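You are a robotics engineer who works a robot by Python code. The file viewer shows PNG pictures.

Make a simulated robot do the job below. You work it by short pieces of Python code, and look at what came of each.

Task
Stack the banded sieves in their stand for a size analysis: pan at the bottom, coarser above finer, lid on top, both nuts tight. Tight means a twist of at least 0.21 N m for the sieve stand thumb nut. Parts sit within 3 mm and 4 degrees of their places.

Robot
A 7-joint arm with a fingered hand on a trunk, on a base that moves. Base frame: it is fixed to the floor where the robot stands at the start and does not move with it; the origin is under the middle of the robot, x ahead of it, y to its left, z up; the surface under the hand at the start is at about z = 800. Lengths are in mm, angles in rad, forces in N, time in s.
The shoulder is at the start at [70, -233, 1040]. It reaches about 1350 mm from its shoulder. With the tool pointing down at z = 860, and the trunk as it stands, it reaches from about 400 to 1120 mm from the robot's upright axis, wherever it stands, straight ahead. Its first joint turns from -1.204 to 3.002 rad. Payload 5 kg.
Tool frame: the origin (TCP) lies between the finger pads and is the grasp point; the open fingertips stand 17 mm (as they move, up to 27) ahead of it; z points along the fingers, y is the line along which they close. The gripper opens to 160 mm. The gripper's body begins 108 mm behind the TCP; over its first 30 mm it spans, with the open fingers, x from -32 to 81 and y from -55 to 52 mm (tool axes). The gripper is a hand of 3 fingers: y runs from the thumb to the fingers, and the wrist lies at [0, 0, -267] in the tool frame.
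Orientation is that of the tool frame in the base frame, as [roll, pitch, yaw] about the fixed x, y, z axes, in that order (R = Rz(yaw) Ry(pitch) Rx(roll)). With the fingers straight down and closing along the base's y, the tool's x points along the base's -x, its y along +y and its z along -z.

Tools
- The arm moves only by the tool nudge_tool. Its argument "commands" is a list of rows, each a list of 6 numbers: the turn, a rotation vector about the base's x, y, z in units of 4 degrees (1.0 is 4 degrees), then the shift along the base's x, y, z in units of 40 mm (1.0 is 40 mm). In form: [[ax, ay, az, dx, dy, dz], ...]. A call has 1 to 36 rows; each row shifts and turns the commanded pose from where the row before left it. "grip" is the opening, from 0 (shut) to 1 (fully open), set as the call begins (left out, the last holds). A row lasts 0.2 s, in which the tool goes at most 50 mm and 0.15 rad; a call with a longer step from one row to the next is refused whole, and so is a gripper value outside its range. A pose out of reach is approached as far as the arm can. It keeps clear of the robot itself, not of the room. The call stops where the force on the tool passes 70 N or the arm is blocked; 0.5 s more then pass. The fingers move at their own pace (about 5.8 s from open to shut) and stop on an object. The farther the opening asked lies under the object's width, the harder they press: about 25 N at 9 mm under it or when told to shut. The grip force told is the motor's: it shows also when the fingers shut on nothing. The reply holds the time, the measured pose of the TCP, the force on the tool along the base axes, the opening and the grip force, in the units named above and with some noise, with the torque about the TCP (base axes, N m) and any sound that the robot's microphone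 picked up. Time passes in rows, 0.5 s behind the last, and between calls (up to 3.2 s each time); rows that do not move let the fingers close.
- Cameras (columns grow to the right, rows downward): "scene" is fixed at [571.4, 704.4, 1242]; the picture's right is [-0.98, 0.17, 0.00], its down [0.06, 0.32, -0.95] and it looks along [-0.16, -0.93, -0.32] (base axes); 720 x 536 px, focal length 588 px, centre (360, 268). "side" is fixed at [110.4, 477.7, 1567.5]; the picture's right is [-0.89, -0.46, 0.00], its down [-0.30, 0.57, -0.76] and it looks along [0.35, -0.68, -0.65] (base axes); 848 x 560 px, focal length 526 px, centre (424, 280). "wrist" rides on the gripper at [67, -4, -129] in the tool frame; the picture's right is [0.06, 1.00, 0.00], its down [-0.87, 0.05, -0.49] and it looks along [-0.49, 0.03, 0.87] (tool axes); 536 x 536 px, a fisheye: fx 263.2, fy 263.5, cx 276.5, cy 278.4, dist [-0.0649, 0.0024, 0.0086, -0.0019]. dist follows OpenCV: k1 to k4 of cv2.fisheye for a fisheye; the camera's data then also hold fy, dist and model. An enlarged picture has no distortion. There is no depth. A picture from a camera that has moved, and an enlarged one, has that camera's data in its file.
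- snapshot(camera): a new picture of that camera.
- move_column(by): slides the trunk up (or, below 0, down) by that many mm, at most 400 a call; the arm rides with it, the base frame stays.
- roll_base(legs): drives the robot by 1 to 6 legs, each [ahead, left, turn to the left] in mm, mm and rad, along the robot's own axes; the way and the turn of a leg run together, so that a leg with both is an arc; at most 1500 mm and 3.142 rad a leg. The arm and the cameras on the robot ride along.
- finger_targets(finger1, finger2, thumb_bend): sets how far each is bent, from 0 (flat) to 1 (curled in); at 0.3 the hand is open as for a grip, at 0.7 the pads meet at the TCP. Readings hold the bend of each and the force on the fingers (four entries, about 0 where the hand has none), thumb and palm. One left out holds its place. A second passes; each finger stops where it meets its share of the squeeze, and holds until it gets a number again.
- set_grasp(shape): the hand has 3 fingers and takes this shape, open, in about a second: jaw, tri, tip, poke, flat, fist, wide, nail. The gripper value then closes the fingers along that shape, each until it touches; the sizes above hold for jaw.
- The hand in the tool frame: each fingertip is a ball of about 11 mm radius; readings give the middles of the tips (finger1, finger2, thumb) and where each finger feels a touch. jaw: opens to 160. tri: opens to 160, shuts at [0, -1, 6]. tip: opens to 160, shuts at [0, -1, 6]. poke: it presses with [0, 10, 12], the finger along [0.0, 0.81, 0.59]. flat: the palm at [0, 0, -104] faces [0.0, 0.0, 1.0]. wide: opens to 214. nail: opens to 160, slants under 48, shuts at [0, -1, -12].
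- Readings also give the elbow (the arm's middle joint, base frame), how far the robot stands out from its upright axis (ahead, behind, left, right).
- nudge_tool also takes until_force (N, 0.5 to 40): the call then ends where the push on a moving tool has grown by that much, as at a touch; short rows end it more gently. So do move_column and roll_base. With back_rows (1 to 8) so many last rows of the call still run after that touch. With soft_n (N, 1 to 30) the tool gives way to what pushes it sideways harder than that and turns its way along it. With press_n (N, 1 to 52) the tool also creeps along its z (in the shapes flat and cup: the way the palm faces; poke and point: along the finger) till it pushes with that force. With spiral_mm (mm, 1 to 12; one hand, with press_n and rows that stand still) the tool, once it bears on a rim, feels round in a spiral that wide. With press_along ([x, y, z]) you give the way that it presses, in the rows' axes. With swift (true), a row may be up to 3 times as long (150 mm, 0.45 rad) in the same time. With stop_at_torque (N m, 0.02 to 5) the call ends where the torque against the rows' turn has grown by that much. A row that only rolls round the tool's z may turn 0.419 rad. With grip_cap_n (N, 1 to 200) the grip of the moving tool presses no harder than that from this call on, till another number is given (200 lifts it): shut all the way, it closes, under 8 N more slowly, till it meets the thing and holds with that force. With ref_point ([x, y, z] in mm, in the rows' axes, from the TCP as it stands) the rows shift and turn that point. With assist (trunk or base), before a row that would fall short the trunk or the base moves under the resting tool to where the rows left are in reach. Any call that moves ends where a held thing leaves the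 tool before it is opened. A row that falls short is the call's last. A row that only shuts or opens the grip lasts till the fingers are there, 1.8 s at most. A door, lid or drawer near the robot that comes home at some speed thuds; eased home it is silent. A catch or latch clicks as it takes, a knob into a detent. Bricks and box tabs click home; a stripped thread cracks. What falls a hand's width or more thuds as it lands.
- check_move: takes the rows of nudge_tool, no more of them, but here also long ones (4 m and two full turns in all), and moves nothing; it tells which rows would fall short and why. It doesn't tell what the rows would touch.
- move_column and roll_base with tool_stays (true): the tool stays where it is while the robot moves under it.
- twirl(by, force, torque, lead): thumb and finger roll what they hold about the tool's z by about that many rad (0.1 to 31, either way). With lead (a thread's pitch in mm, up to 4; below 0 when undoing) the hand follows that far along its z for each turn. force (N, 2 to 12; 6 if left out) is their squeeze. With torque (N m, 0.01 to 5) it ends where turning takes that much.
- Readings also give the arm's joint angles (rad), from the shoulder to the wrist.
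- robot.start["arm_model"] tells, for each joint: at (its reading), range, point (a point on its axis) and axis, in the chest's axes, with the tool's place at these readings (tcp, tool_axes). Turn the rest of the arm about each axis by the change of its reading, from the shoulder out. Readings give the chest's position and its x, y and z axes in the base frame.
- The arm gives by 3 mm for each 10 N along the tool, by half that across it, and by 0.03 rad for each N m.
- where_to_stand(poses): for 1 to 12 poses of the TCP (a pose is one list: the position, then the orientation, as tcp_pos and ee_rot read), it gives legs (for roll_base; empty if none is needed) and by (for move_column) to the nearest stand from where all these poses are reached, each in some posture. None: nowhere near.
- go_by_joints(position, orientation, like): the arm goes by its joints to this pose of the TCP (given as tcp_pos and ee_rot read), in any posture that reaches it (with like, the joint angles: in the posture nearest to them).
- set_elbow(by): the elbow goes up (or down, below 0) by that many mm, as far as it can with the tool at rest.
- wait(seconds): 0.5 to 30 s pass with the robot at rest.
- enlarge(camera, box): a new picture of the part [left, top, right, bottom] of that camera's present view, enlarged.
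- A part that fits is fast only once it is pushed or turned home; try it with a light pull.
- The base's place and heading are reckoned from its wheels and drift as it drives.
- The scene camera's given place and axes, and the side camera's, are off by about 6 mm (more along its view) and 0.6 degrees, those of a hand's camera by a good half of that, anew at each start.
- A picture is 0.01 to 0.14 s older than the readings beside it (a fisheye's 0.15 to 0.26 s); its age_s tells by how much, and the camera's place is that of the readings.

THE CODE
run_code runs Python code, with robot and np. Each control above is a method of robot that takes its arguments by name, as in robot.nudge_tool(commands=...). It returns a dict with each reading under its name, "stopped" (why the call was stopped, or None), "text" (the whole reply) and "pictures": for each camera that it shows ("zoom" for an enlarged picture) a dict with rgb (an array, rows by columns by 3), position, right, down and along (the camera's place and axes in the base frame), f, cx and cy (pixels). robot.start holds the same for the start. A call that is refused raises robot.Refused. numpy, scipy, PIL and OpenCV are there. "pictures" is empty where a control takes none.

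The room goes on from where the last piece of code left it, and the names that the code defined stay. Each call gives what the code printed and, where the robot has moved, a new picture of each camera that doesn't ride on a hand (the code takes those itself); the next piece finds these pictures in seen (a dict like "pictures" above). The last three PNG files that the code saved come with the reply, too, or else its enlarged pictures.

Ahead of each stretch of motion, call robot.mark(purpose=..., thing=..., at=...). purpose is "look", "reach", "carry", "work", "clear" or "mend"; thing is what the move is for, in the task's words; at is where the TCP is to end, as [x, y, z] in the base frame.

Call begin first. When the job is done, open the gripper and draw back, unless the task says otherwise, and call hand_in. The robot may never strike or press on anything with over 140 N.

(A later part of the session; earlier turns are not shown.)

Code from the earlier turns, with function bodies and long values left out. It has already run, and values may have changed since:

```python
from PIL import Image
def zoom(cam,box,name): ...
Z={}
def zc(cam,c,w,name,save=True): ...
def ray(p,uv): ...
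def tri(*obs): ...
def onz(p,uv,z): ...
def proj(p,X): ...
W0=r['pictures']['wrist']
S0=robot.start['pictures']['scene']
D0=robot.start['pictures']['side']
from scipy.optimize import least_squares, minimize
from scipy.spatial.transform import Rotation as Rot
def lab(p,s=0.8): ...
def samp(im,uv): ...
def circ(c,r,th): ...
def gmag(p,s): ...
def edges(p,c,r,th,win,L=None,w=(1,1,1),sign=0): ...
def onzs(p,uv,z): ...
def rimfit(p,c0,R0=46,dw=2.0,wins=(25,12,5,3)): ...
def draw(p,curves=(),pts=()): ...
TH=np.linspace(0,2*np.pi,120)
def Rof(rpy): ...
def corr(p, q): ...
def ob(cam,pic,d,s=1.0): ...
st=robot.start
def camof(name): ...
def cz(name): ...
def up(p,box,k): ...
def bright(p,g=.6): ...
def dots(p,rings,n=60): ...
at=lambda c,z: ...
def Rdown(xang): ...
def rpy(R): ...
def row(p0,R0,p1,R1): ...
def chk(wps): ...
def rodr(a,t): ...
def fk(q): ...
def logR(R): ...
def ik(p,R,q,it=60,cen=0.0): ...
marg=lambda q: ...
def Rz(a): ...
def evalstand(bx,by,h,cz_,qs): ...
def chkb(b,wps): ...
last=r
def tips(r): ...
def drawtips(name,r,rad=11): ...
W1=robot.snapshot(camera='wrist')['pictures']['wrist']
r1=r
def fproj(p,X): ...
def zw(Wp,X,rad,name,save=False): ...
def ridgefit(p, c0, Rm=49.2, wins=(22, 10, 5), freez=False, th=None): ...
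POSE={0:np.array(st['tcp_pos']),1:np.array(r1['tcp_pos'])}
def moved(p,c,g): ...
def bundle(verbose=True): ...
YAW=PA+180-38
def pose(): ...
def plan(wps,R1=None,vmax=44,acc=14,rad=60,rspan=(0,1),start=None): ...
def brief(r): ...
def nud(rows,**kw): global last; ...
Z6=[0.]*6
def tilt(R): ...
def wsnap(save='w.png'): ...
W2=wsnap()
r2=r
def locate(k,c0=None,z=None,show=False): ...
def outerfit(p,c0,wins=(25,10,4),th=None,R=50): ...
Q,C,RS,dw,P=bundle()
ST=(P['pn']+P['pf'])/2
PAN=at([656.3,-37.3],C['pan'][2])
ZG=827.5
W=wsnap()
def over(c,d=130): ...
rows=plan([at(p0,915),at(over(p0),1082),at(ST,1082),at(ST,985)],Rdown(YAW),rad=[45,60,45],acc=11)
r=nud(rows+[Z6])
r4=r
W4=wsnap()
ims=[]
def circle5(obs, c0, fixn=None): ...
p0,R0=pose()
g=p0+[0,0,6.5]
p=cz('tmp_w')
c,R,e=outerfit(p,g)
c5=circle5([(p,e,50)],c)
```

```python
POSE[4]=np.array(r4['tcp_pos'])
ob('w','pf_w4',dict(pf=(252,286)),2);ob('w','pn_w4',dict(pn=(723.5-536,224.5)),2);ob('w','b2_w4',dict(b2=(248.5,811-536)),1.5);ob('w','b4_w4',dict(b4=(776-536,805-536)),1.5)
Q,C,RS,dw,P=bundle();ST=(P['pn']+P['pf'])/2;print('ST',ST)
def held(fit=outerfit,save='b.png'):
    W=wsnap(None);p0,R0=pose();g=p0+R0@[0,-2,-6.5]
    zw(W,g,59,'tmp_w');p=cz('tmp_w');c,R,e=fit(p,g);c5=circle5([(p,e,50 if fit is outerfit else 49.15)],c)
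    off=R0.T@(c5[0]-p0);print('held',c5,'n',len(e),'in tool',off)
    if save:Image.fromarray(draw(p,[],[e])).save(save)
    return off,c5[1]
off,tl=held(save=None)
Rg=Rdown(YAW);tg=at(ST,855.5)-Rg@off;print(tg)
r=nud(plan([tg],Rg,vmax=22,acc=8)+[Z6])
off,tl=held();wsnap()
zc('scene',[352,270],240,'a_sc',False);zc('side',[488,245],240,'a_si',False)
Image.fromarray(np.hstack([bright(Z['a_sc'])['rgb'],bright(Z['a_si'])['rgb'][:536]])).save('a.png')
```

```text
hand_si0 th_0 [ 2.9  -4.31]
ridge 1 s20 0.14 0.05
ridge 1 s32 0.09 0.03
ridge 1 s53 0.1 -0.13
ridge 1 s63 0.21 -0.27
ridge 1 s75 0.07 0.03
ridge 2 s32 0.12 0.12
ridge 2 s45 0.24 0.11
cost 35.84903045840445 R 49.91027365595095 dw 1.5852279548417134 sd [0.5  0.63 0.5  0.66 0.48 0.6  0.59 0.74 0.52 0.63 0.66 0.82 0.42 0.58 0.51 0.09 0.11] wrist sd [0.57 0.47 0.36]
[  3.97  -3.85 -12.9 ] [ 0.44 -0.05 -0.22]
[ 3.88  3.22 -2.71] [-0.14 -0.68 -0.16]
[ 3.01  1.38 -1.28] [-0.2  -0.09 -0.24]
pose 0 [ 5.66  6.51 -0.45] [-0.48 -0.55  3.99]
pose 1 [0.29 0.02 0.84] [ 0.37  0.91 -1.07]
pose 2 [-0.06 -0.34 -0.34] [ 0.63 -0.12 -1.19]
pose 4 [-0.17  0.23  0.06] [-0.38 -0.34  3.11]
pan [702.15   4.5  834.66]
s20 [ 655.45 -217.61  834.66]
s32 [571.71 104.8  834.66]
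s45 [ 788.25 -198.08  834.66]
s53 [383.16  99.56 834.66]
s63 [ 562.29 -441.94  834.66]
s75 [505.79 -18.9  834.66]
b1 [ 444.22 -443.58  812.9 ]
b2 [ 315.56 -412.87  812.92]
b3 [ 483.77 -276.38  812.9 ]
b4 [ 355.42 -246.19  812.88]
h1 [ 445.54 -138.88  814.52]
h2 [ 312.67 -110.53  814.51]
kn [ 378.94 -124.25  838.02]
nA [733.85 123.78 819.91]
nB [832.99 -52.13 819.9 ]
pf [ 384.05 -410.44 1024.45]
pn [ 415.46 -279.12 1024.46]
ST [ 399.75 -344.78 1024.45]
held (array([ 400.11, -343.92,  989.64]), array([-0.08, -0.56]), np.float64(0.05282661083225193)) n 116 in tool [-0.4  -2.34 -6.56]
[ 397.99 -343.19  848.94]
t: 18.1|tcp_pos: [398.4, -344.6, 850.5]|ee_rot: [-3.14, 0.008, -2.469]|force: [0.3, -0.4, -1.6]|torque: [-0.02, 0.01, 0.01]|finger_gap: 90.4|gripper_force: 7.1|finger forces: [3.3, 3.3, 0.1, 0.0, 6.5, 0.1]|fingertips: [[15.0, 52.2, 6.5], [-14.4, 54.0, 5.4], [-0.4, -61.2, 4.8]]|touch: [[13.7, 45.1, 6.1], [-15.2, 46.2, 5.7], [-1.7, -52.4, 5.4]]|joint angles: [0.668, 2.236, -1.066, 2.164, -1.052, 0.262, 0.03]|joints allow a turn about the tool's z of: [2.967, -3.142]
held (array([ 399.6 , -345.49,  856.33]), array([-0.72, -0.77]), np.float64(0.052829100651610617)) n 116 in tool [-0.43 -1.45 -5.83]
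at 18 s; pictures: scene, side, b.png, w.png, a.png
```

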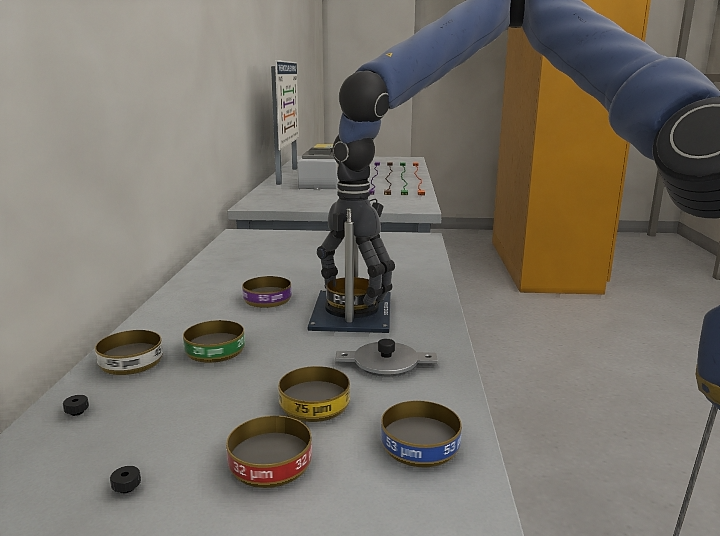

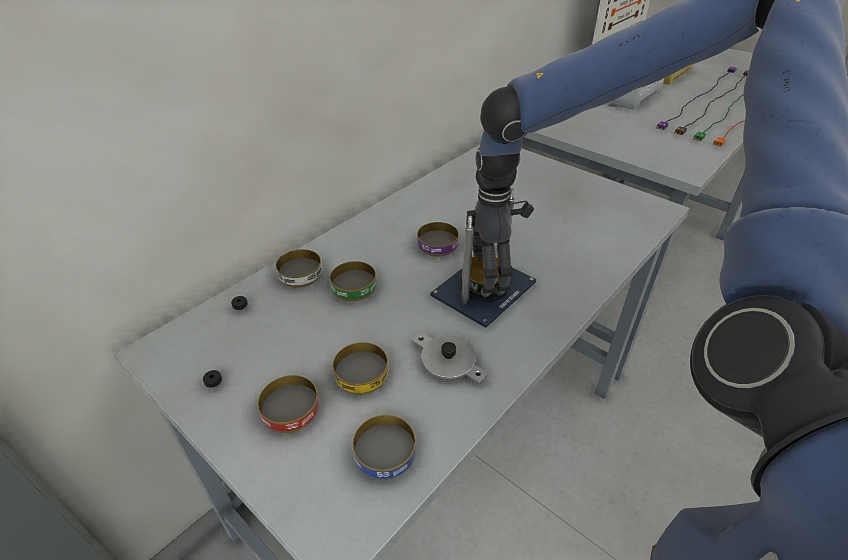

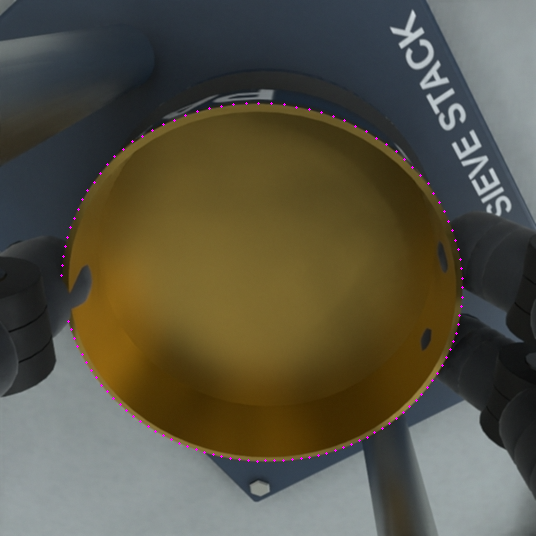

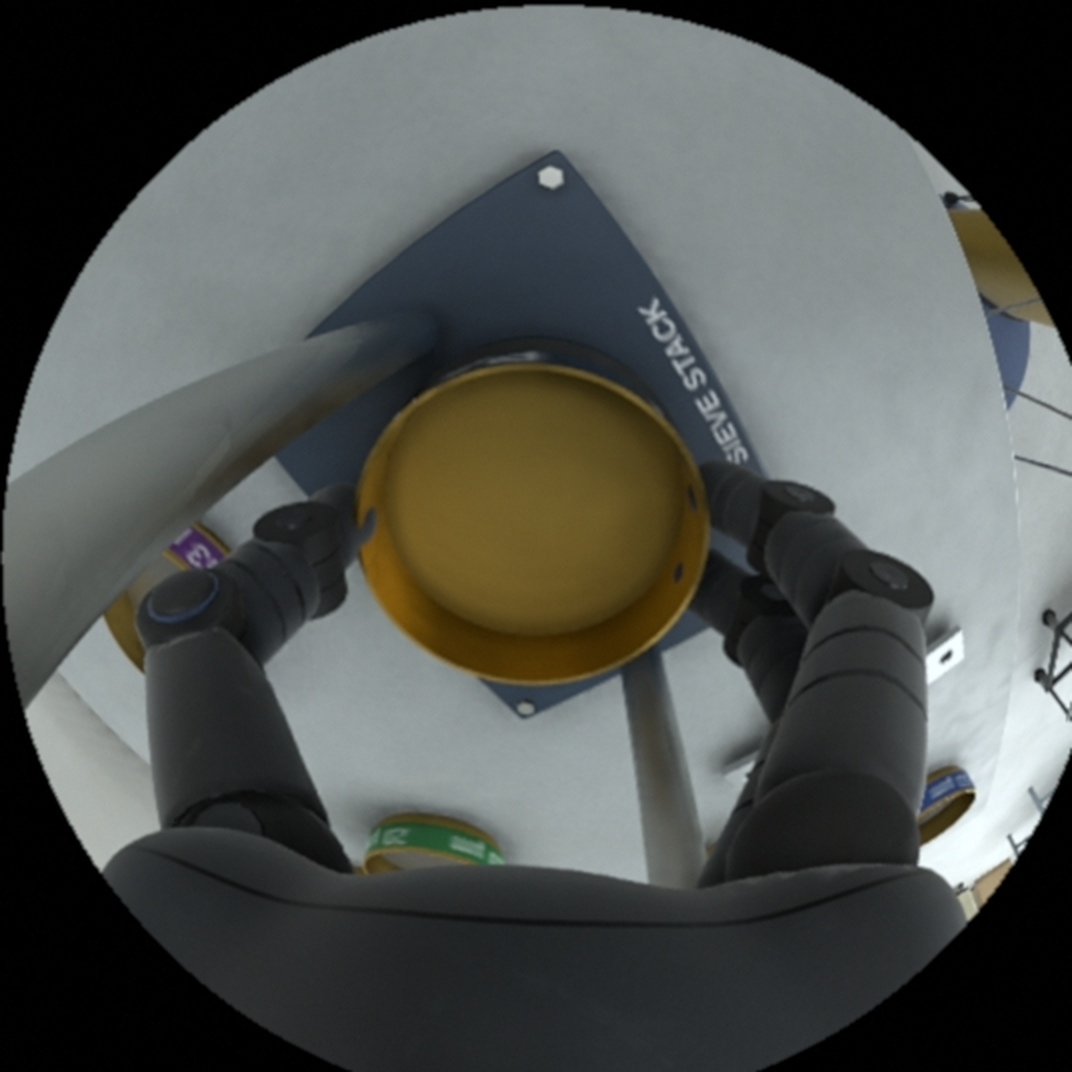

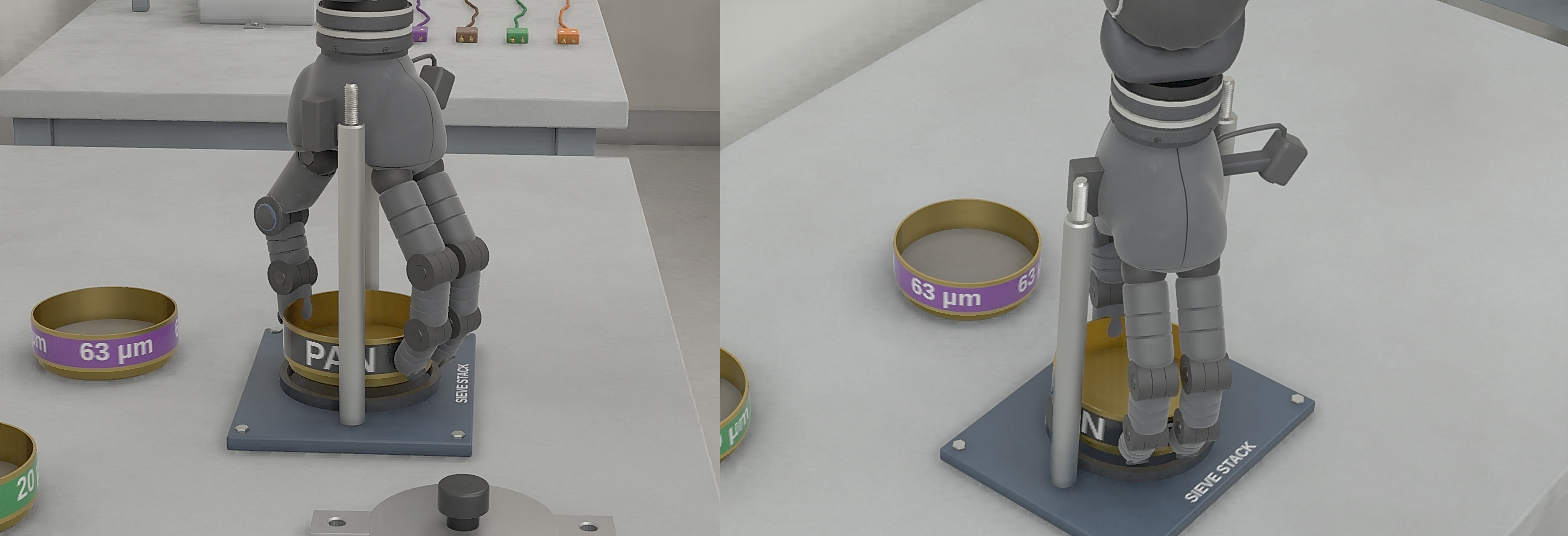

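```python
def camB(p): 
    B=np.stack([p['right'],p['down'],p['along']],1);u,_,v=np.linalg.svd(B);return u@v
Ts=[]
for W_,r_ in((W0,st),(W1,r1),(W2,r2),(W4,r4),(wsnap(None),last)):
    R_=Rof(r_['ee_rot']);Ts.append((R_.T@(W_['position']-r_['tcp_pos']),R_.T@camB(W_)));print(Ts[-1][0],logR(Ts[-1][1])*1000)
def blob(p,X,rad=4.2):
    # centre of the bright bolt head near X
    L=lab(p,1)[...,0];u=proj(p,X);rp=np.linalg.norm(proj(p,circ(X,rad,TH))-u,axis=1).max()
    yy,xx=np.mgrid[:L.shape[0],:L.shape[1]];m=np.hypot(xx+.5-u[0],yy+.5-u[1])<rp*1.8
    t=(np.percentile(L[m],92)*.7+np.percentile(L[m],20)*.3);b=m&(L>t)
    return np.array([xx[b].mean()+.5,yy[b].mean()+.5])
W=wsnap(None);ims=[]
for n in('b2','b3'):
    zw(W,P[n],14,'tmp_w');p=cz('tmp_w');u=blob(p,P[n]);print(n,onz(p,u,P[n][2])-P[n],p['position']);ims.append(draw(bright(p),[circ(P[n],4,TH)],[[u]]))
Image.fromarray(np.hstack(ims)).save('a.png')
```

```text
[  68.99   -3.21 -127.66] [-412.39 -383.93 1475.02]
[  68.4    -3.   -129.36] [-411.54 -388.59 1473.95]
[  68.59   -4.24 -129.35] [-412.05 -386.68 1473.48]
[  69.     -2.91 -129.45] [-411.92 -388.23 1471.46]
[  68.7    -2.2  -128.65] [-412.12 -385.88 1471.62]
b2 [ 0.95 -0.67  0.  ] [ 343.49 -386.99  980.4 ]
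b3 [2.7  2.37 0.  ] [ 343.49 -386.99  980.4 ]
at 18 s; pictures: a.png
```

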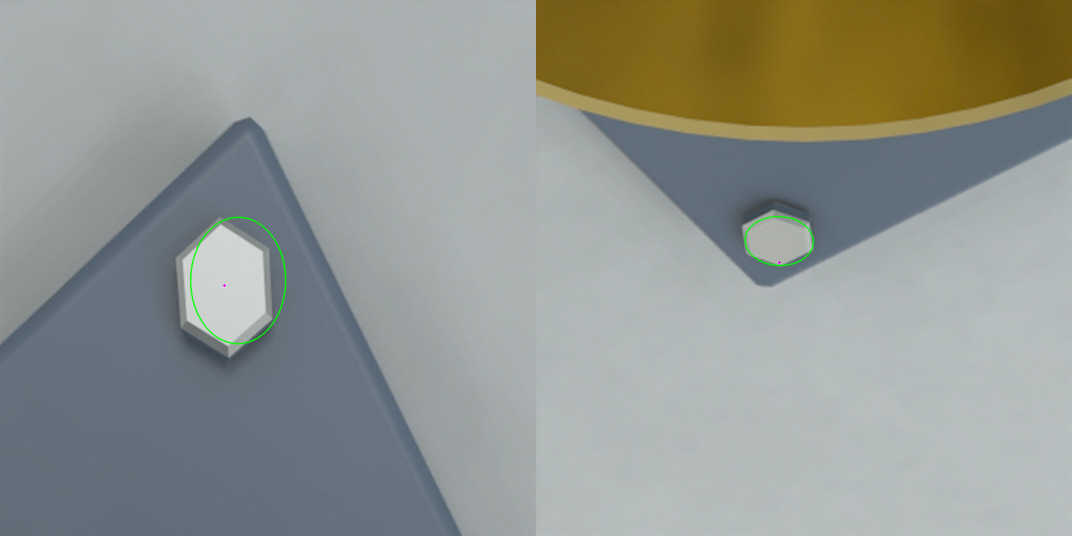

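```python
print([wsnap(None)['position'] for _ in range(3)])
TCp=np.mean([t[0] for t in Ts],0);TCR=Rot.from_matrix([t[1] for t in Ts]).mean().as_matrix()
def wpose():
    W=wsnap(None);R=camB(W)@TCR.T;return W['position']-R@TCp,R
print(wpose()[0],rpy(wpose()[1]))
r=nud([[0,0,0,0,0,-2/40]]*8,until_force=4);print(r['stopped'])
off,tl=held();print(wpose()[0])
zc('scene',[352,298],120,'a_sc',False);zc('side',[486,280],130,'a_si',False)
Image.fromarray(np.hstack([bright(Z['a_sc'])['rgb'],bright(Z['a_si'])['rgb'][:536]])).save('a.png')
```

```text
[array([ 345.1, -389.6,  978.6]), array([ 345.1, -389.6,  978.6]), array([ 345.1, -389.6,  978.6])]
[ 397.74 -343.79  850.23] [np.float64(-3.140148703823659), np.float64(0.007682031960390523), np.float64(-2.467381822254117)]
t: 20.2|tcp_pos: [397.6, -343.6, 836.4]|ee_rot: [-3.14, 0.008, -2.469]|force: [0.7, 0.6, -1.0]|torque: [0.01, -0.04, -0.03]|finger_gap: 90.0|gripper_force: 6.4|finger forces: [3.7, 3.9, 0.1, 0.1, 6.9, 0.0]|fingertips: [[15.4, 53.9, 7.0], [-14.4, 54.0, 5.4], [-0.4, -61.2, 4.8]]|touch: [[12.8, 44.9, 5.5], [-14.5, 46.1, 6.0], [-1.3, -51.3, 5.3]]|joint angles: [0.667, 2.222, -1.087, 2.164, -1.038, 0.241, 0.03]|joints allow a turn about the tool's z of: [2.967, -3.142]|stopped in row 8: the force on the tool changed by as much as was asked; the commanded pose now lies on the row's line, as far along as the tool got
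stopped in row 8: the force on the tool changed by as much as was asked; the commanded pose now lies on the row's line, as far along as the tool got
held (array([ 400.21, -346.31,  843.73]), array([ 0.03, -0.12]), np.float64(0.046451874810486515)) n 116 in tool [-0.41 -3.76 -7.32]
[ 398.2  -344.9   837.12]
at 20 s; pictures: scene, side, b.png, a.png
```

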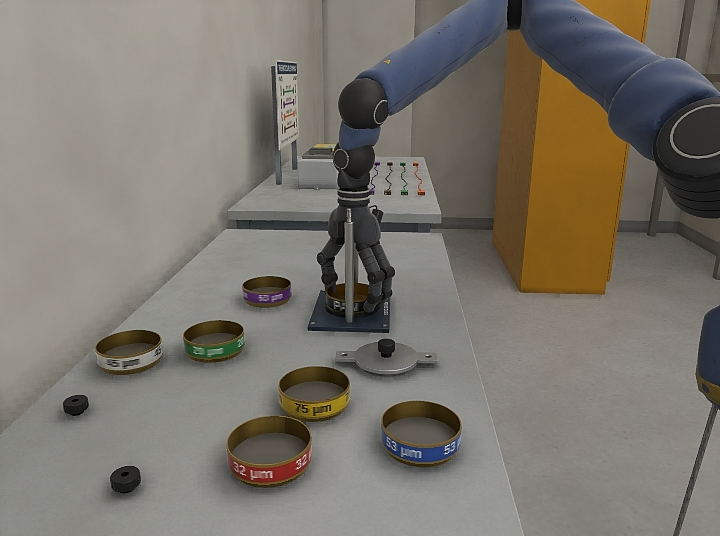

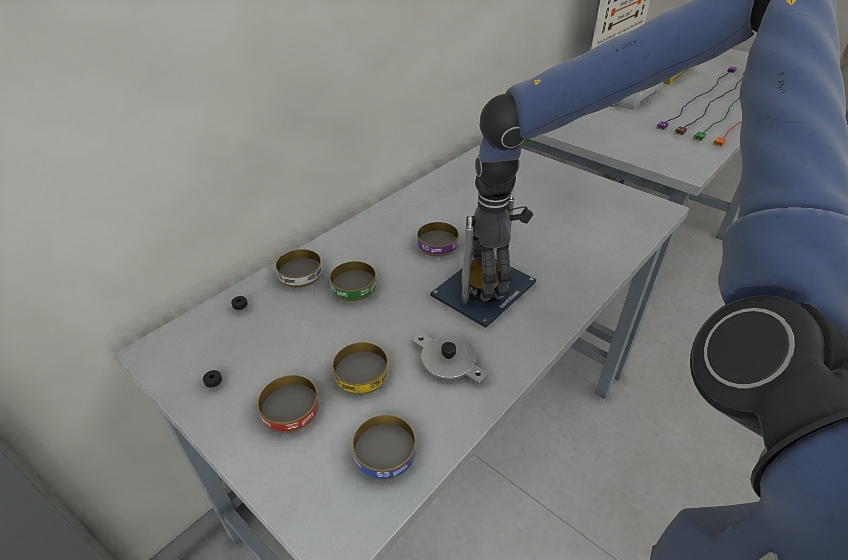

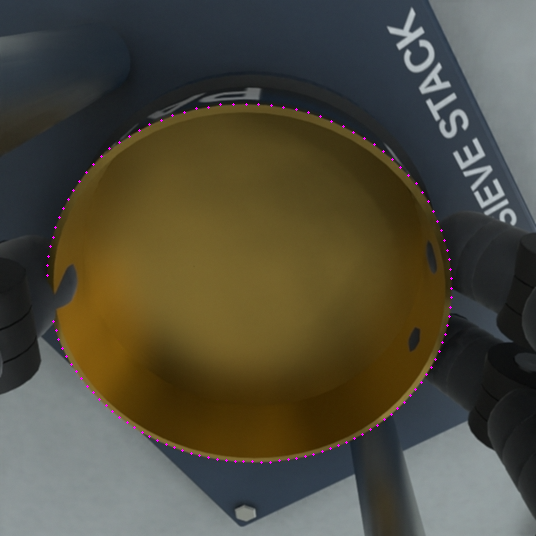

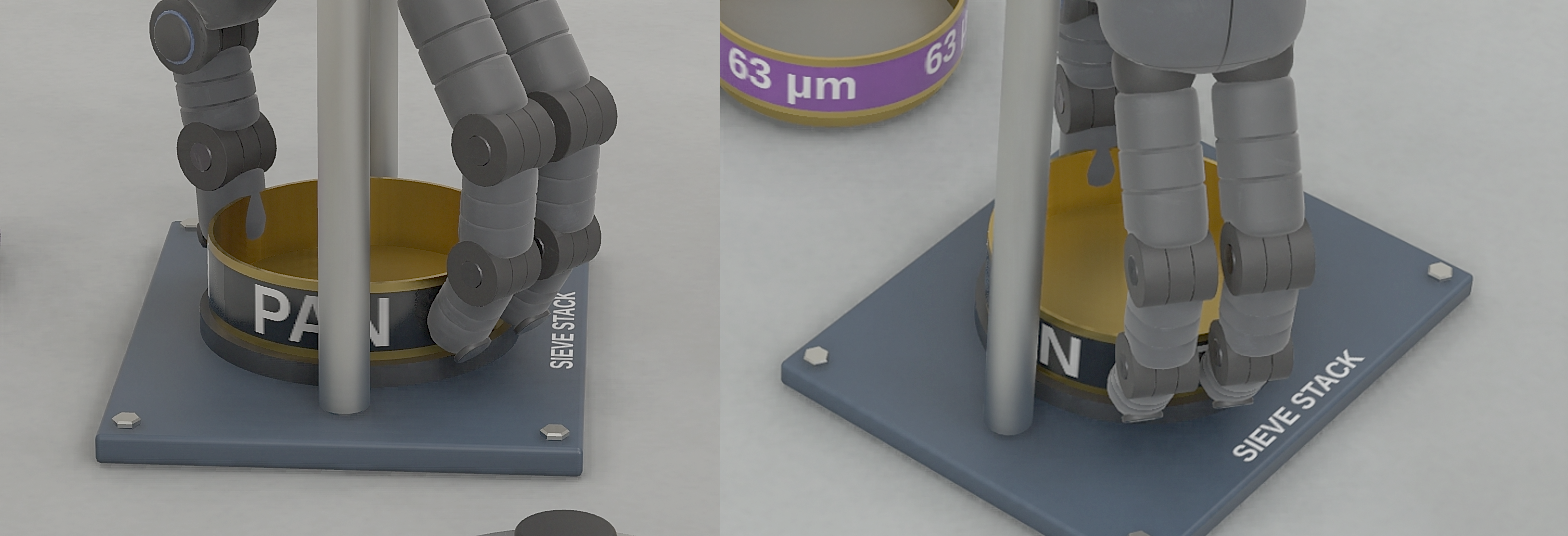

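```python
def pose():
    a,Ra=wpose();b,Rb=np.array(last['tcp_pos'],float),Rof(last['ee_rot'])
    return (a+b)/2,Rot.from_matrix([Ra,Rb]).mean().as_matrix()
NAME={'s20':'20 µm sieve','s32':'32 µm sieve','s45':'45 µm sieve','s53':'53 µm sieve','s63':'63 µm sieve','s75':'75 µm sieve','pan':'pan'}
def release(k):
    p0,_=pose();robot.mark(purpose='clear',thing=NAME[k],at=list(p0));nud([Z6],grip=.78)
def tohover(k,yaw=YAW):
    p0,_=pose();c=C[k];robot.mark(purpose='reach',thing=NAME[k],at=list(at(c,ZG)))
    wps=[at(p0,1068),at(over(c,125),1068),at(c,940),at(c,870)]
    L=np.cumsum(np.linalg.norm(np.diff([p0]+wps,axis=0),axis=1))
    rows=plan(wps,Rdown(yaw),rad=[28,60,45],acc=12,rspan=(L[0]/L[-1],.95))
    t=robot.check_move(commands=rows)['text'].split('\n')[0];print(len(rows),t);assert t.startswith('every')
    nud(rows);return look(k)
def look(k):
    W=wsnap();o=locate(k);print('fixed',[(x[0][:2]-C[k][:2],x[1],x[2]) for x in o])
    zw(W,C[k],62,'tmp_w');p=cz('tmp_w');c,R,e=ridgefit(p,C[k]);print('wrist',c-C[k],R,len(e),circle5([(p,e,49.15)],c));return c,R,len(e)
def stack(n):
    # rim of the n-th piece (pan = 0) seen by both fixed cameras
    c0=at(ST,843.8+26*n);obs=[];ims=[]
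    for cam,P0,i,w in(('scene',S0,0,120),('side',D0,1,140)):
        nm='tmp_'+cam[:2];zc(cam,proj(corr(P0,Q[i]),c0)+[0,14],w,nm,False);p=cz(nm)
        c,R,eo,ei,m=rimfit(p,c0,50,1.6,wins=(12,6,3));obs+=[(p,eo,49.91),(p,ei,48.32)];ims.append(bright(p,.75)['rgb'][:536]);print(cam,c,R,len(eo),len(ei))
    o=circle5(obs,c0);print('stack',n,o,'from axis',o[0]-c0);Image.fromarray(np.hstack(ims)).save('stack.png');return o
release('pan');lk=tohover('s20');stack(0)
```

```text
t: 21.9|tcp_pos: [397.6, -343.2, 836.8]|ee_rot: [-3.14, 0.007, -2.469]|force: [0.3, 0.0, -0.4]|mean force: [0.1, -0.18, -0.1]|torque: [-0.02, -0.04, 0.02]|finger_gap: 124.1|gripper_force: 0.1|finger forces: [0.0, 0.0, 0.0, 0.0, 0.1, 0.0]|fingertips: [[15.1, 72.1, 6.0], [-15.2, 72.6, 7.5], [-0.5, -73.9, 5.1]]|joint angles: [0.667, 2.222, -1.086, 2.164, -1.038, 0.241, 0.031]|joints allow a turn about the tool's z of: [2.967, -3.142]
18 every row is in reach
t: 26.7|tcp_pos: [655.2, -216.6, 871.1]|ee_rot: [3.141, -0.002, -2.472]|force: [-0.3, -0.7, -0.1]|torque: [-0.03, 0.01, -0.01]|finger_gap: 124.2|gripper_force: 0.1|finger forces: [0.0, 0.0, 0.0, 0.1, 0.0, 0.0]|fingertips: [[14.5, 72.8, 5.7], [-14.6, 73.5, 7.2], [0.2, -74.8, 5.7]]|joint angles: [-0.18, 2.068, -0.206, 1.719, -1.098, 0.419, 0.134]|joints allow a turn about the tool's z of: [2.967, -3.491]
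fixed [(array([-0.01,  0.03]), np.float64(49.93), 143), (array([-0.06, -0.07]), np.float64(49.92), 123)]
wrist [1.72 0.13 0.  ] 48.938188796063926 120 (array([ 657.38, -217.28,  833.91]), array([-0.12,  0.08]), np.float64(0.05043072023284978))
scene [ 399.   -346.83  843.8 ] 50.01277484859673 79 76
side [ 399.71 -345.79  843.8 ] 49.99695356481815 72 68
stack 0 (array([ 399.33, -344.95,  844.53]), array([0.02, 0.  ]), np.float64(0.06313472215800431)) from axis [-0.42 -0.17  0.73]
at 27 s; pictures: scene, side, w.png, stack.png
```

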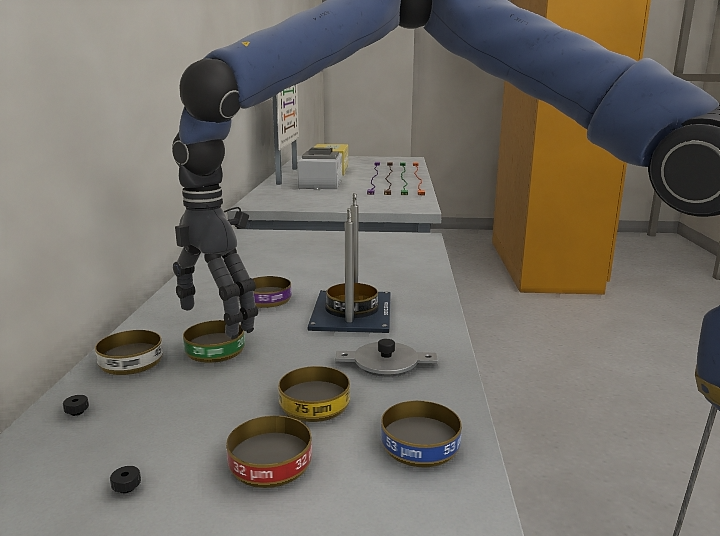

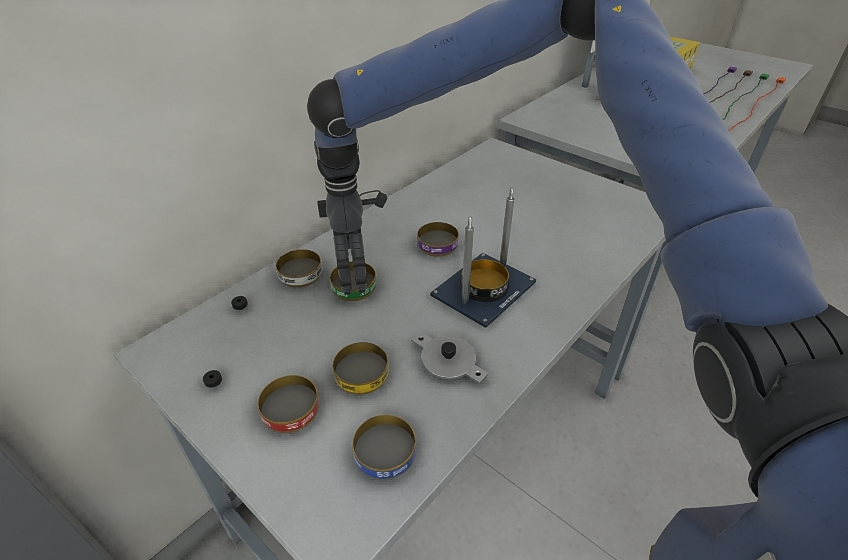

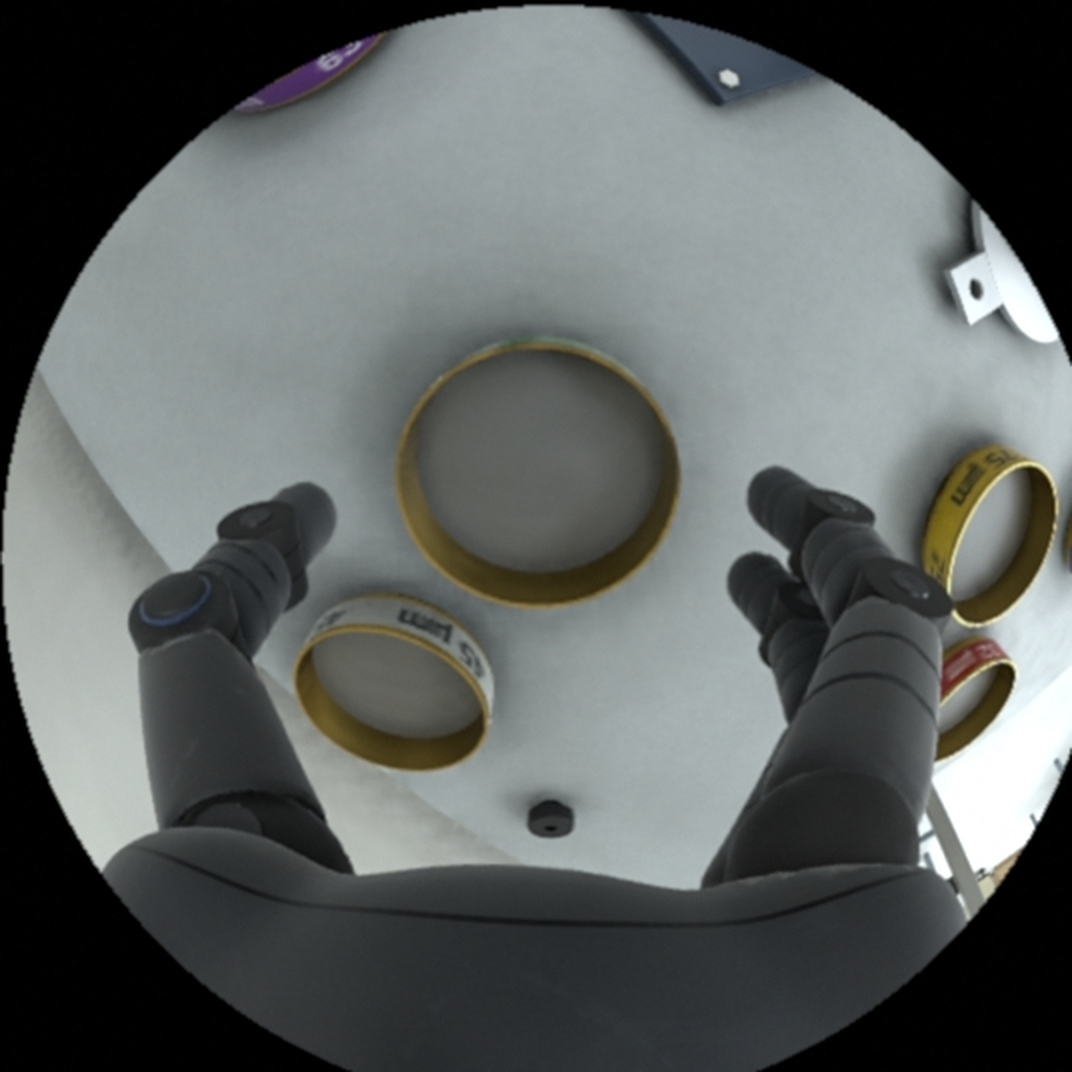

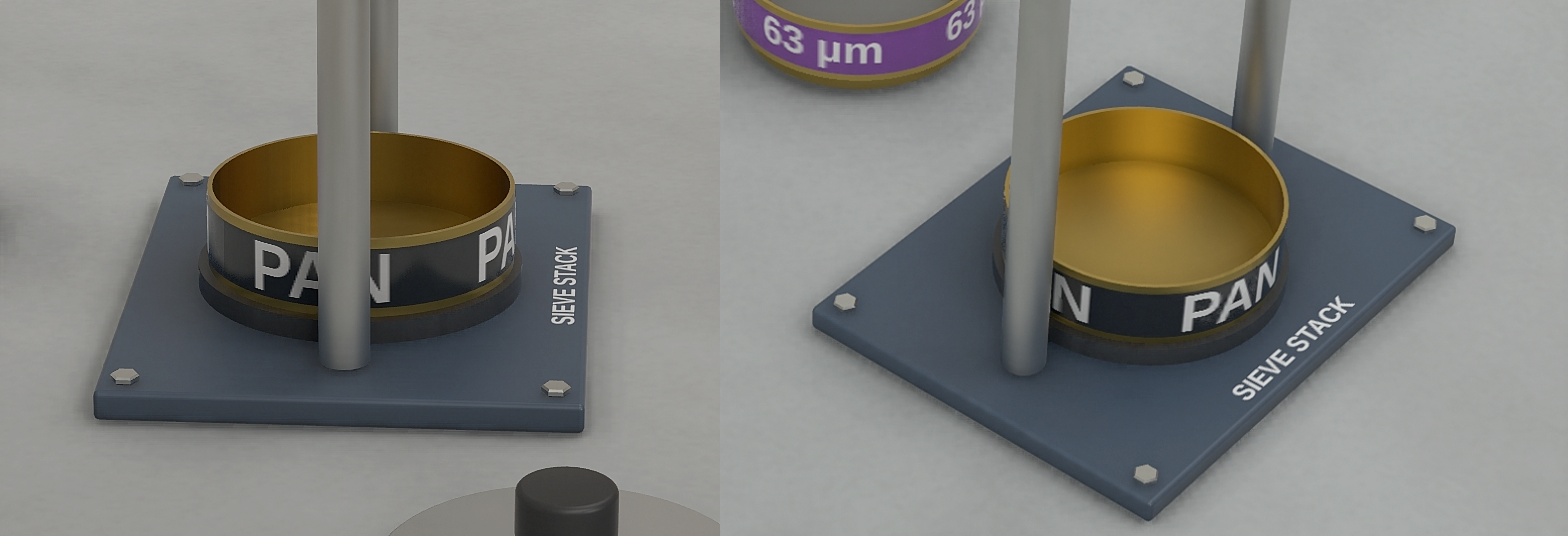

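```python
ZR=lambda n:844.5+26*n
def grab(k,c,yaw=YAW):
    Rg=Rdown(yaw);tg=at((np.array(c)+C[k])/2,ZG+.5)-Rg@[0,-1.8,0]
    nud(plan([tg],Rg,vmax=20,acc=9));r=nud([Z6],grip=.52,grip_cap_n=12)
    assert 85<r['finger_gap']<99 and r['finger forces'][4]>3
    return held(ridgefit)
def carry(k,n,off):
    Rg=Rdown(YAW);off=(np.array(off)+[-.3,-2.3,-6.6])/2;tg=at(ST,ZR(n)+14)-Rg@off
    robot.mark(purpose='carry',thing=NAME[k],at=list(tg-[0,0,14]))
    p0,_=pose();wps=[at(p0,925),at(over(p0),1082),at(tg,1082),tg]
    L=np.cumsum(np.linalg.norm(np.diff([p0]+wps,axis=0),axis=1))
    rows=plan(wps,Rg,rad=[45,60,45],acc=10,vmax=42,rspan=(L[0]/L[-1]*.7,L[1]/L[-1]))
    t=robot.check_move(commands=rows)['text'].split('\n')[0];print(len(rows),t);assert t.startswith('every')
    nud(rows+[Z6]);return hovercheck(n)
def hovercheck(n):
    # held piece against the stand, both in one wrist picture
    W=wsnap();p0,R0=pose();g=p0+R0@[0,-2,-6.5]
    zw(W,g,59,'tmp_w');p=cz('tmp_w');c,R,e=ridgefit(p,g);c,tl,m=circle5([(p,e,49.15)],c);a=draw(bright(p,.75),[circ(at(ST,ZR(n-1)),49.15,TH)],[e])
    bot=c[:2]-33*np.radians(tl)
    zw(W,P['b2'],14,'tmp_w');p=cz('tmp_w');u=blob(p,P['b2']);db=(onz(p,u,P['b2'][2])-P['b2'])[:2]
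    Image.fromarray(np.hstack([a,draw(p,[circ(P['b2'],4,TH)],[[u]])])).save('b.png')
    print('held rim',c,'tilt',tl,len(e),'bolt offset',db,'skirt from axis',bot-ST[:2]-db,'to go',c[2]-ZR(n))
    return bot-ST[:2]-db,c[2]-ZR(n),tl
off,tl=grab('s20',lk[0]);hc=carry('s20',1,off)
```

```text
t: 28.0|tcp_pos: [654.6, -218.4, 827.8]|ee_rot: [3.141, -0.002, -2.472]|force: [-0.5, -0.6, 0.9]|torque: [0.0, 0.0, 0.0]|finger_gap: 124.2|gripper_force: 0.1|finger forces: [0.1, 0.0, 0.1, 0.0, 0.0, 0.0]|fingertips: [[14.5, 72.8, 5.7], [-14.6, 73.5, 7.2], [0.2, -74.8, 5.7]]|joint angles: [-0.227, 2.035, -0.204, 1.721, -1.058, 0.374, 0.147]|joints allow a turn about the tool's z of: [2.967, -3.491]
t: 29.5|tcp_pos: [655.0, -218.6, 827.5]|ee_rot: [-3.141, -0.002, -2.472]|force: [0.1, 0.1, 0.1]|mean force: [-0.17, 0.18, 0.03]|torque: [0.0, 0.03, 0.02]|finger_gap: 89.9|gripper_force: 12.4|finger forces: [6.6, 6.0, 0.0, 0.0, 12.0, 0.1]|fingertips: [[15.8, 54.5, 5.6], [-15.2, 53.0, 6.2], [-0.1, -60.4, 4.5]]|touch: [[14.1, 46.0, 5.9], [-13.4, 45.0, 5.9], [1.3, -51.7, 5.0]]|joint angles: [-0.229, 2.035, -0.202, 1.719, -1.058, 0.372, 0.145]|joints allow a turn about the tool's z of: [2.967, -3.491]
held (array([ 657.09, -218.83,  832.94]), array([-0.13, -0.01]), np.float64(0.040365331684594)) n 112 in tool [-0.77 -1.79 -5.19]
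19 every row is in reach
t: 33.7|tcp_pos: [398.3, -344.1, 878.2]|ee_rot: [3.137, -0.001, -2.47]|force: [0.2, 0.7, -0.9]|torque: [0.01, -0.03, -0.03]|finger_gap: 89.4|gripper_force: 12.1|finger forces: [6.4, 5.7, 0.0, 0.0, 11.8, 0.0]|fingertips: [[15.8, 54.5, 5.6], [-15.2, 53.0, 6.2], [-0.1, -60.4, 4.5]]|touch: [[14.2, 45.2, 6.2], [-13.2, 44.7, 5.8], [1.2, -51.4, 5.8]]|joint angles: [0.674, 2.253, -1.014, 2.159, -1.103, 0.309, 0.026]|joints allow a turn about the tool's z of: [2.967, -3.142]
held rim [ 400.36 -345.06  883.82] tilt [-0.11 -0.52] 111 bolt offset [ 1.56 -0.5 ] skirt from axis [-0.89  0.52] to go 13.316410635639386
at 34 s; pictures: scene, side, w.png, b.png
```

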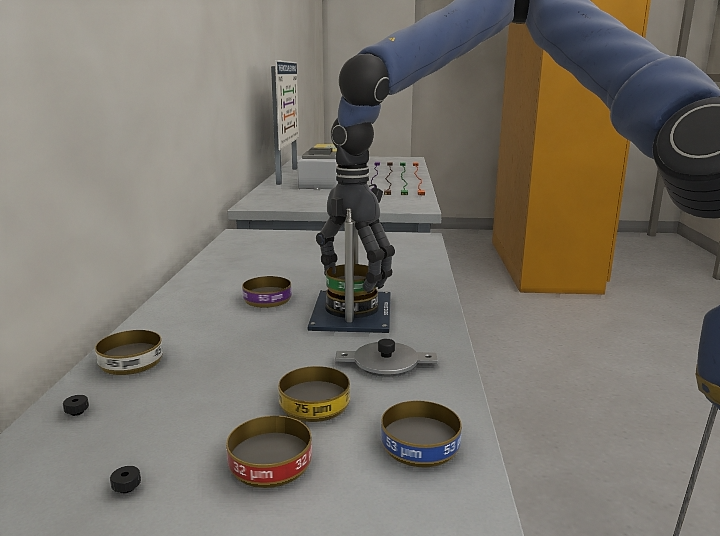

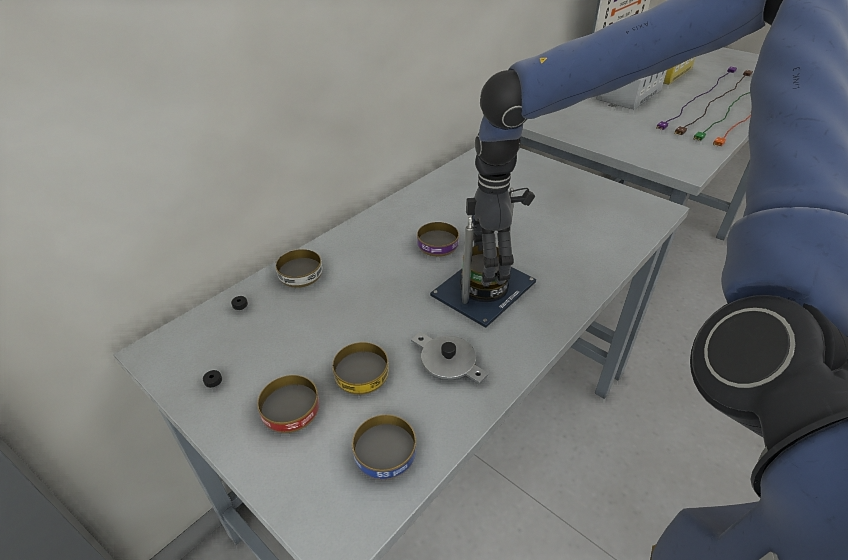

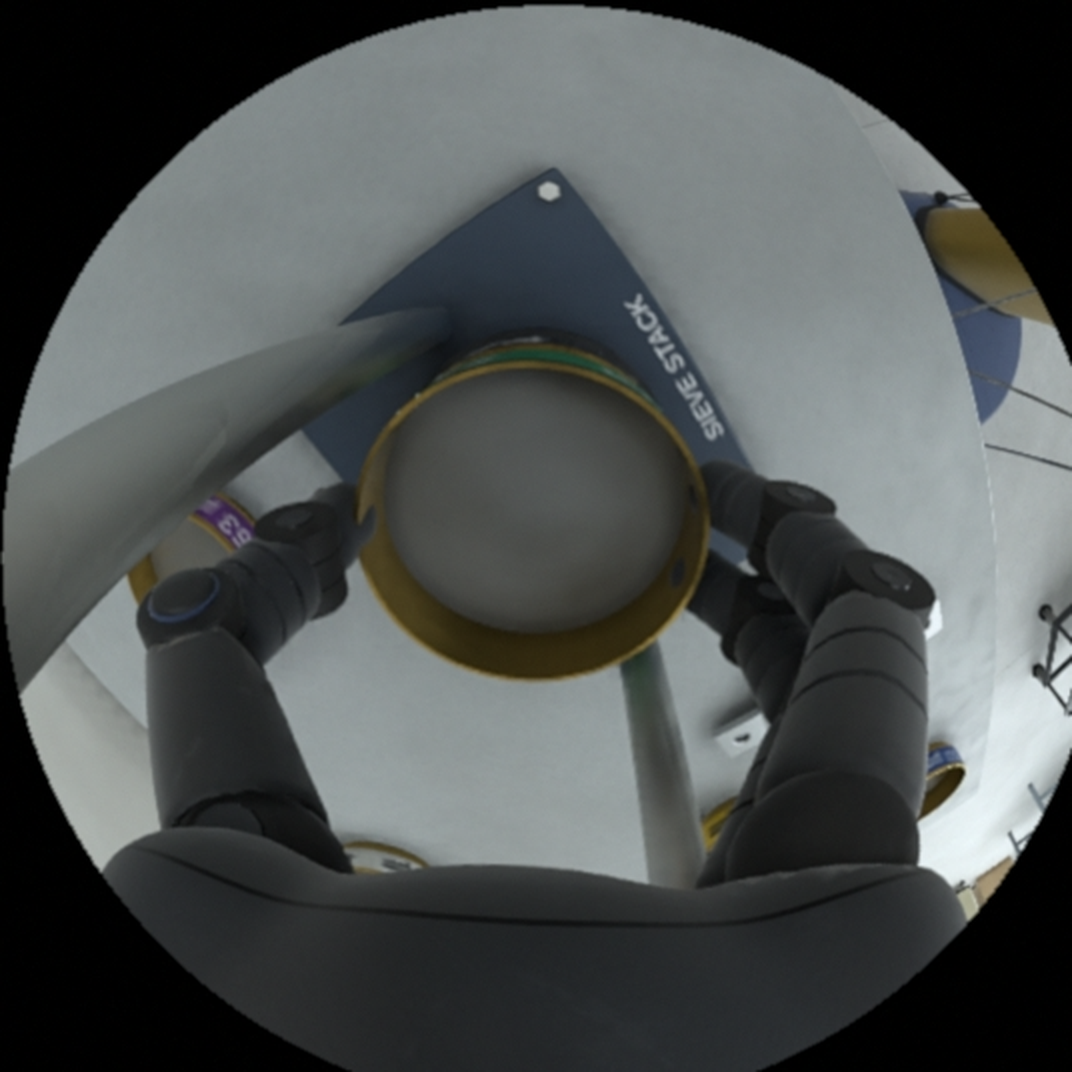

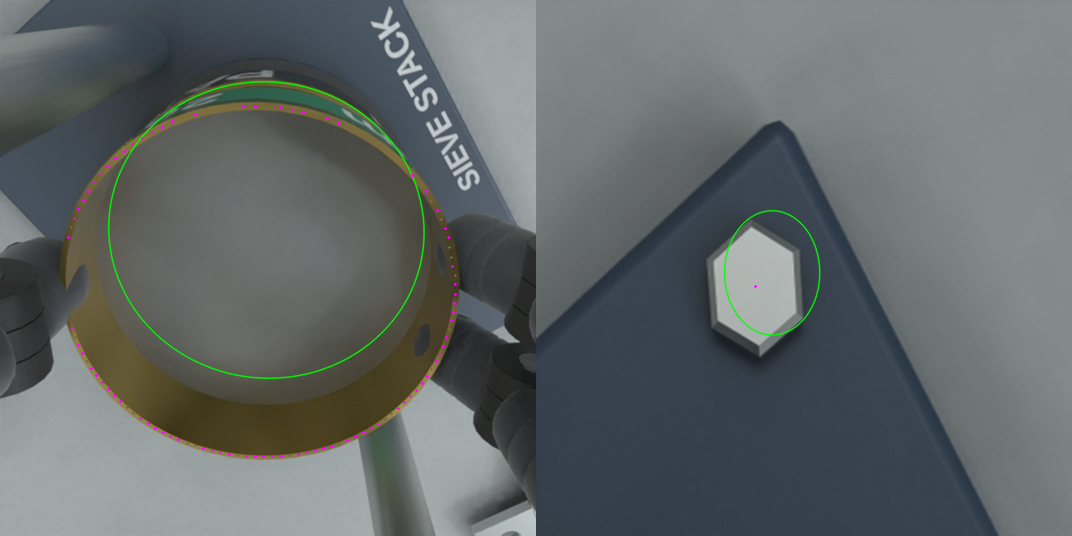

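```python
def seat(n,hc,bias=(.8,.1)):
    d=-(hc[0]+bias);assert np.linalg.norm(d)<5
    m=int(np.ceil((hc[1]+3.5)/2.5));rows=[[0,0,0,d[0]/80*(i<2),d[1]/80*(i<2),-2.5/40] for i in range(m)]
    r=nud(rows,until_force=4)
    W=wsnap(None);p0,R0=pose();g=p0+R0@[0,-2,-6.5]
    zw(W,g,59,'tmp_w');p=cz('tmp_w');c,R,e=ridgefit(p,g);c,tl,m=circle5([(p,e,49.15)],c)
    print('seated rim',c-at(ST,ZR(n)),'tilt',tl)
    return abs(c[2]-ZR(n))<2.2 and np.linalg.norm(tl)<1.2
ok=seat(1,hc);print(ok)
if ok: release('s20');lk=tohover('s32');stack(1)
```

```text
t: 35.9|tcp_pos: [397.3, -344.3, 864.7]|ee_rot: [3.139, 0.001, -2.47]|force: [1.2, 1.5, -1.8]|torque: [-0.02, -0.03, -0.03]|finger_gap: 89.4|gripper_force: 12.0|finger forces: [6.8, 6.0, 0.0, 0.1, 11.6, 0.0]|fingertips: [[15.4, 53.5, 6.4], [-15.2, 53.0, 6.2], [-0.1, -60.4, 4.5]]|touch: [[14.2, 44.4, 6.1], [-12.7, 44.5, 5.4], [0.7, -51.7, 4.3]]|joint angles: [0.675, 2.241, -1.042, 2.159, -1.086, 0.286, 0.028]|joints allow a turn about the tool's z of: [2.967, -3.142]|stopped in row 7: the force on the tool changed by as much as was asked; the commanded pose now lies on the row's line, as far along as the tool got
seated rim [ 0.49 -1.02 -0.46] tilt [-0.   -0.13]
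True
t: 37.5|tcp_pos: [396.6, -345.6, 863.9]|ee_rot: [3.139, 0.001, -2.47]|force: [-0.1, 0.3, -0.3]|mean force: [0.13, 0.88, 0.06]|torque: [-0.01, -0.03, 0.01]|finger_gap: 123.2|gripper_force: 0.0|finger forces: [0.0, 0.0, 0.0, 0.0, 0.0, 0.0]|fingertips: [[15.3, 72.3, 6.5], [-14.9, 72.6, 7.7], [0.3, -73.8, 4.8]]|joint angles: [0.675, 2.241, -1.042, 2.159, -1.084, 0.286, 0.026]|joints allow a turn about the tool's z of: [2.967, -3.142]
21 every row is in reach
t: 42.1|tcp_pos: [571.1, 106.6, 869.9]|ee_rot: [3.139, -0.001, -2.47]|force: [-0.8, -1.3, -0.4]|torque: [0.02, -0.03, -0.03]|finger_gap: 123.2|gripper_force: 0.1|finger forces: [0.0, 0.1, 0.1, 0.0, 0.0, 0.0]|fingertips: [[15.3, 72.3, 6.5], [-14.9, 72.6, 7.7], [0.3, -73.8, 4.8]]|joint angles: [-0.571, 2.332, 0.281, 2.009, -0.916, 0.384, 0.792]|joints allow a turn about the tool's z of: [2.269, -3.84]
fixed [(array([-0.01,  0.04]), np.float64(49.94), 127), (array([-0.02, -0.04]), np.float64(49.92), 85)]
wrist [ 0.22 -0.28  0.  ] 47.93793337455667 120 (array([573.25, 105.55, 830.4 ]), array([-0.12, -0.13]), np.float64(0.033732355438740314))
scene [ 398.93 -347.97  869.8 ] 50.00745233915131 76 79
side [ 399.66 -346.72  869.8 ] 49.981071317832246 70 67
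stack 1 (array([ 399.3 , -345.8 ,  870.58]), array([ 0.  , -0.01]), np.float64(0.034228266325104784)) from axis [-0.45 -1.02  0.78]
at 42 s; pictures: scene, side, w.png, stack.png
```

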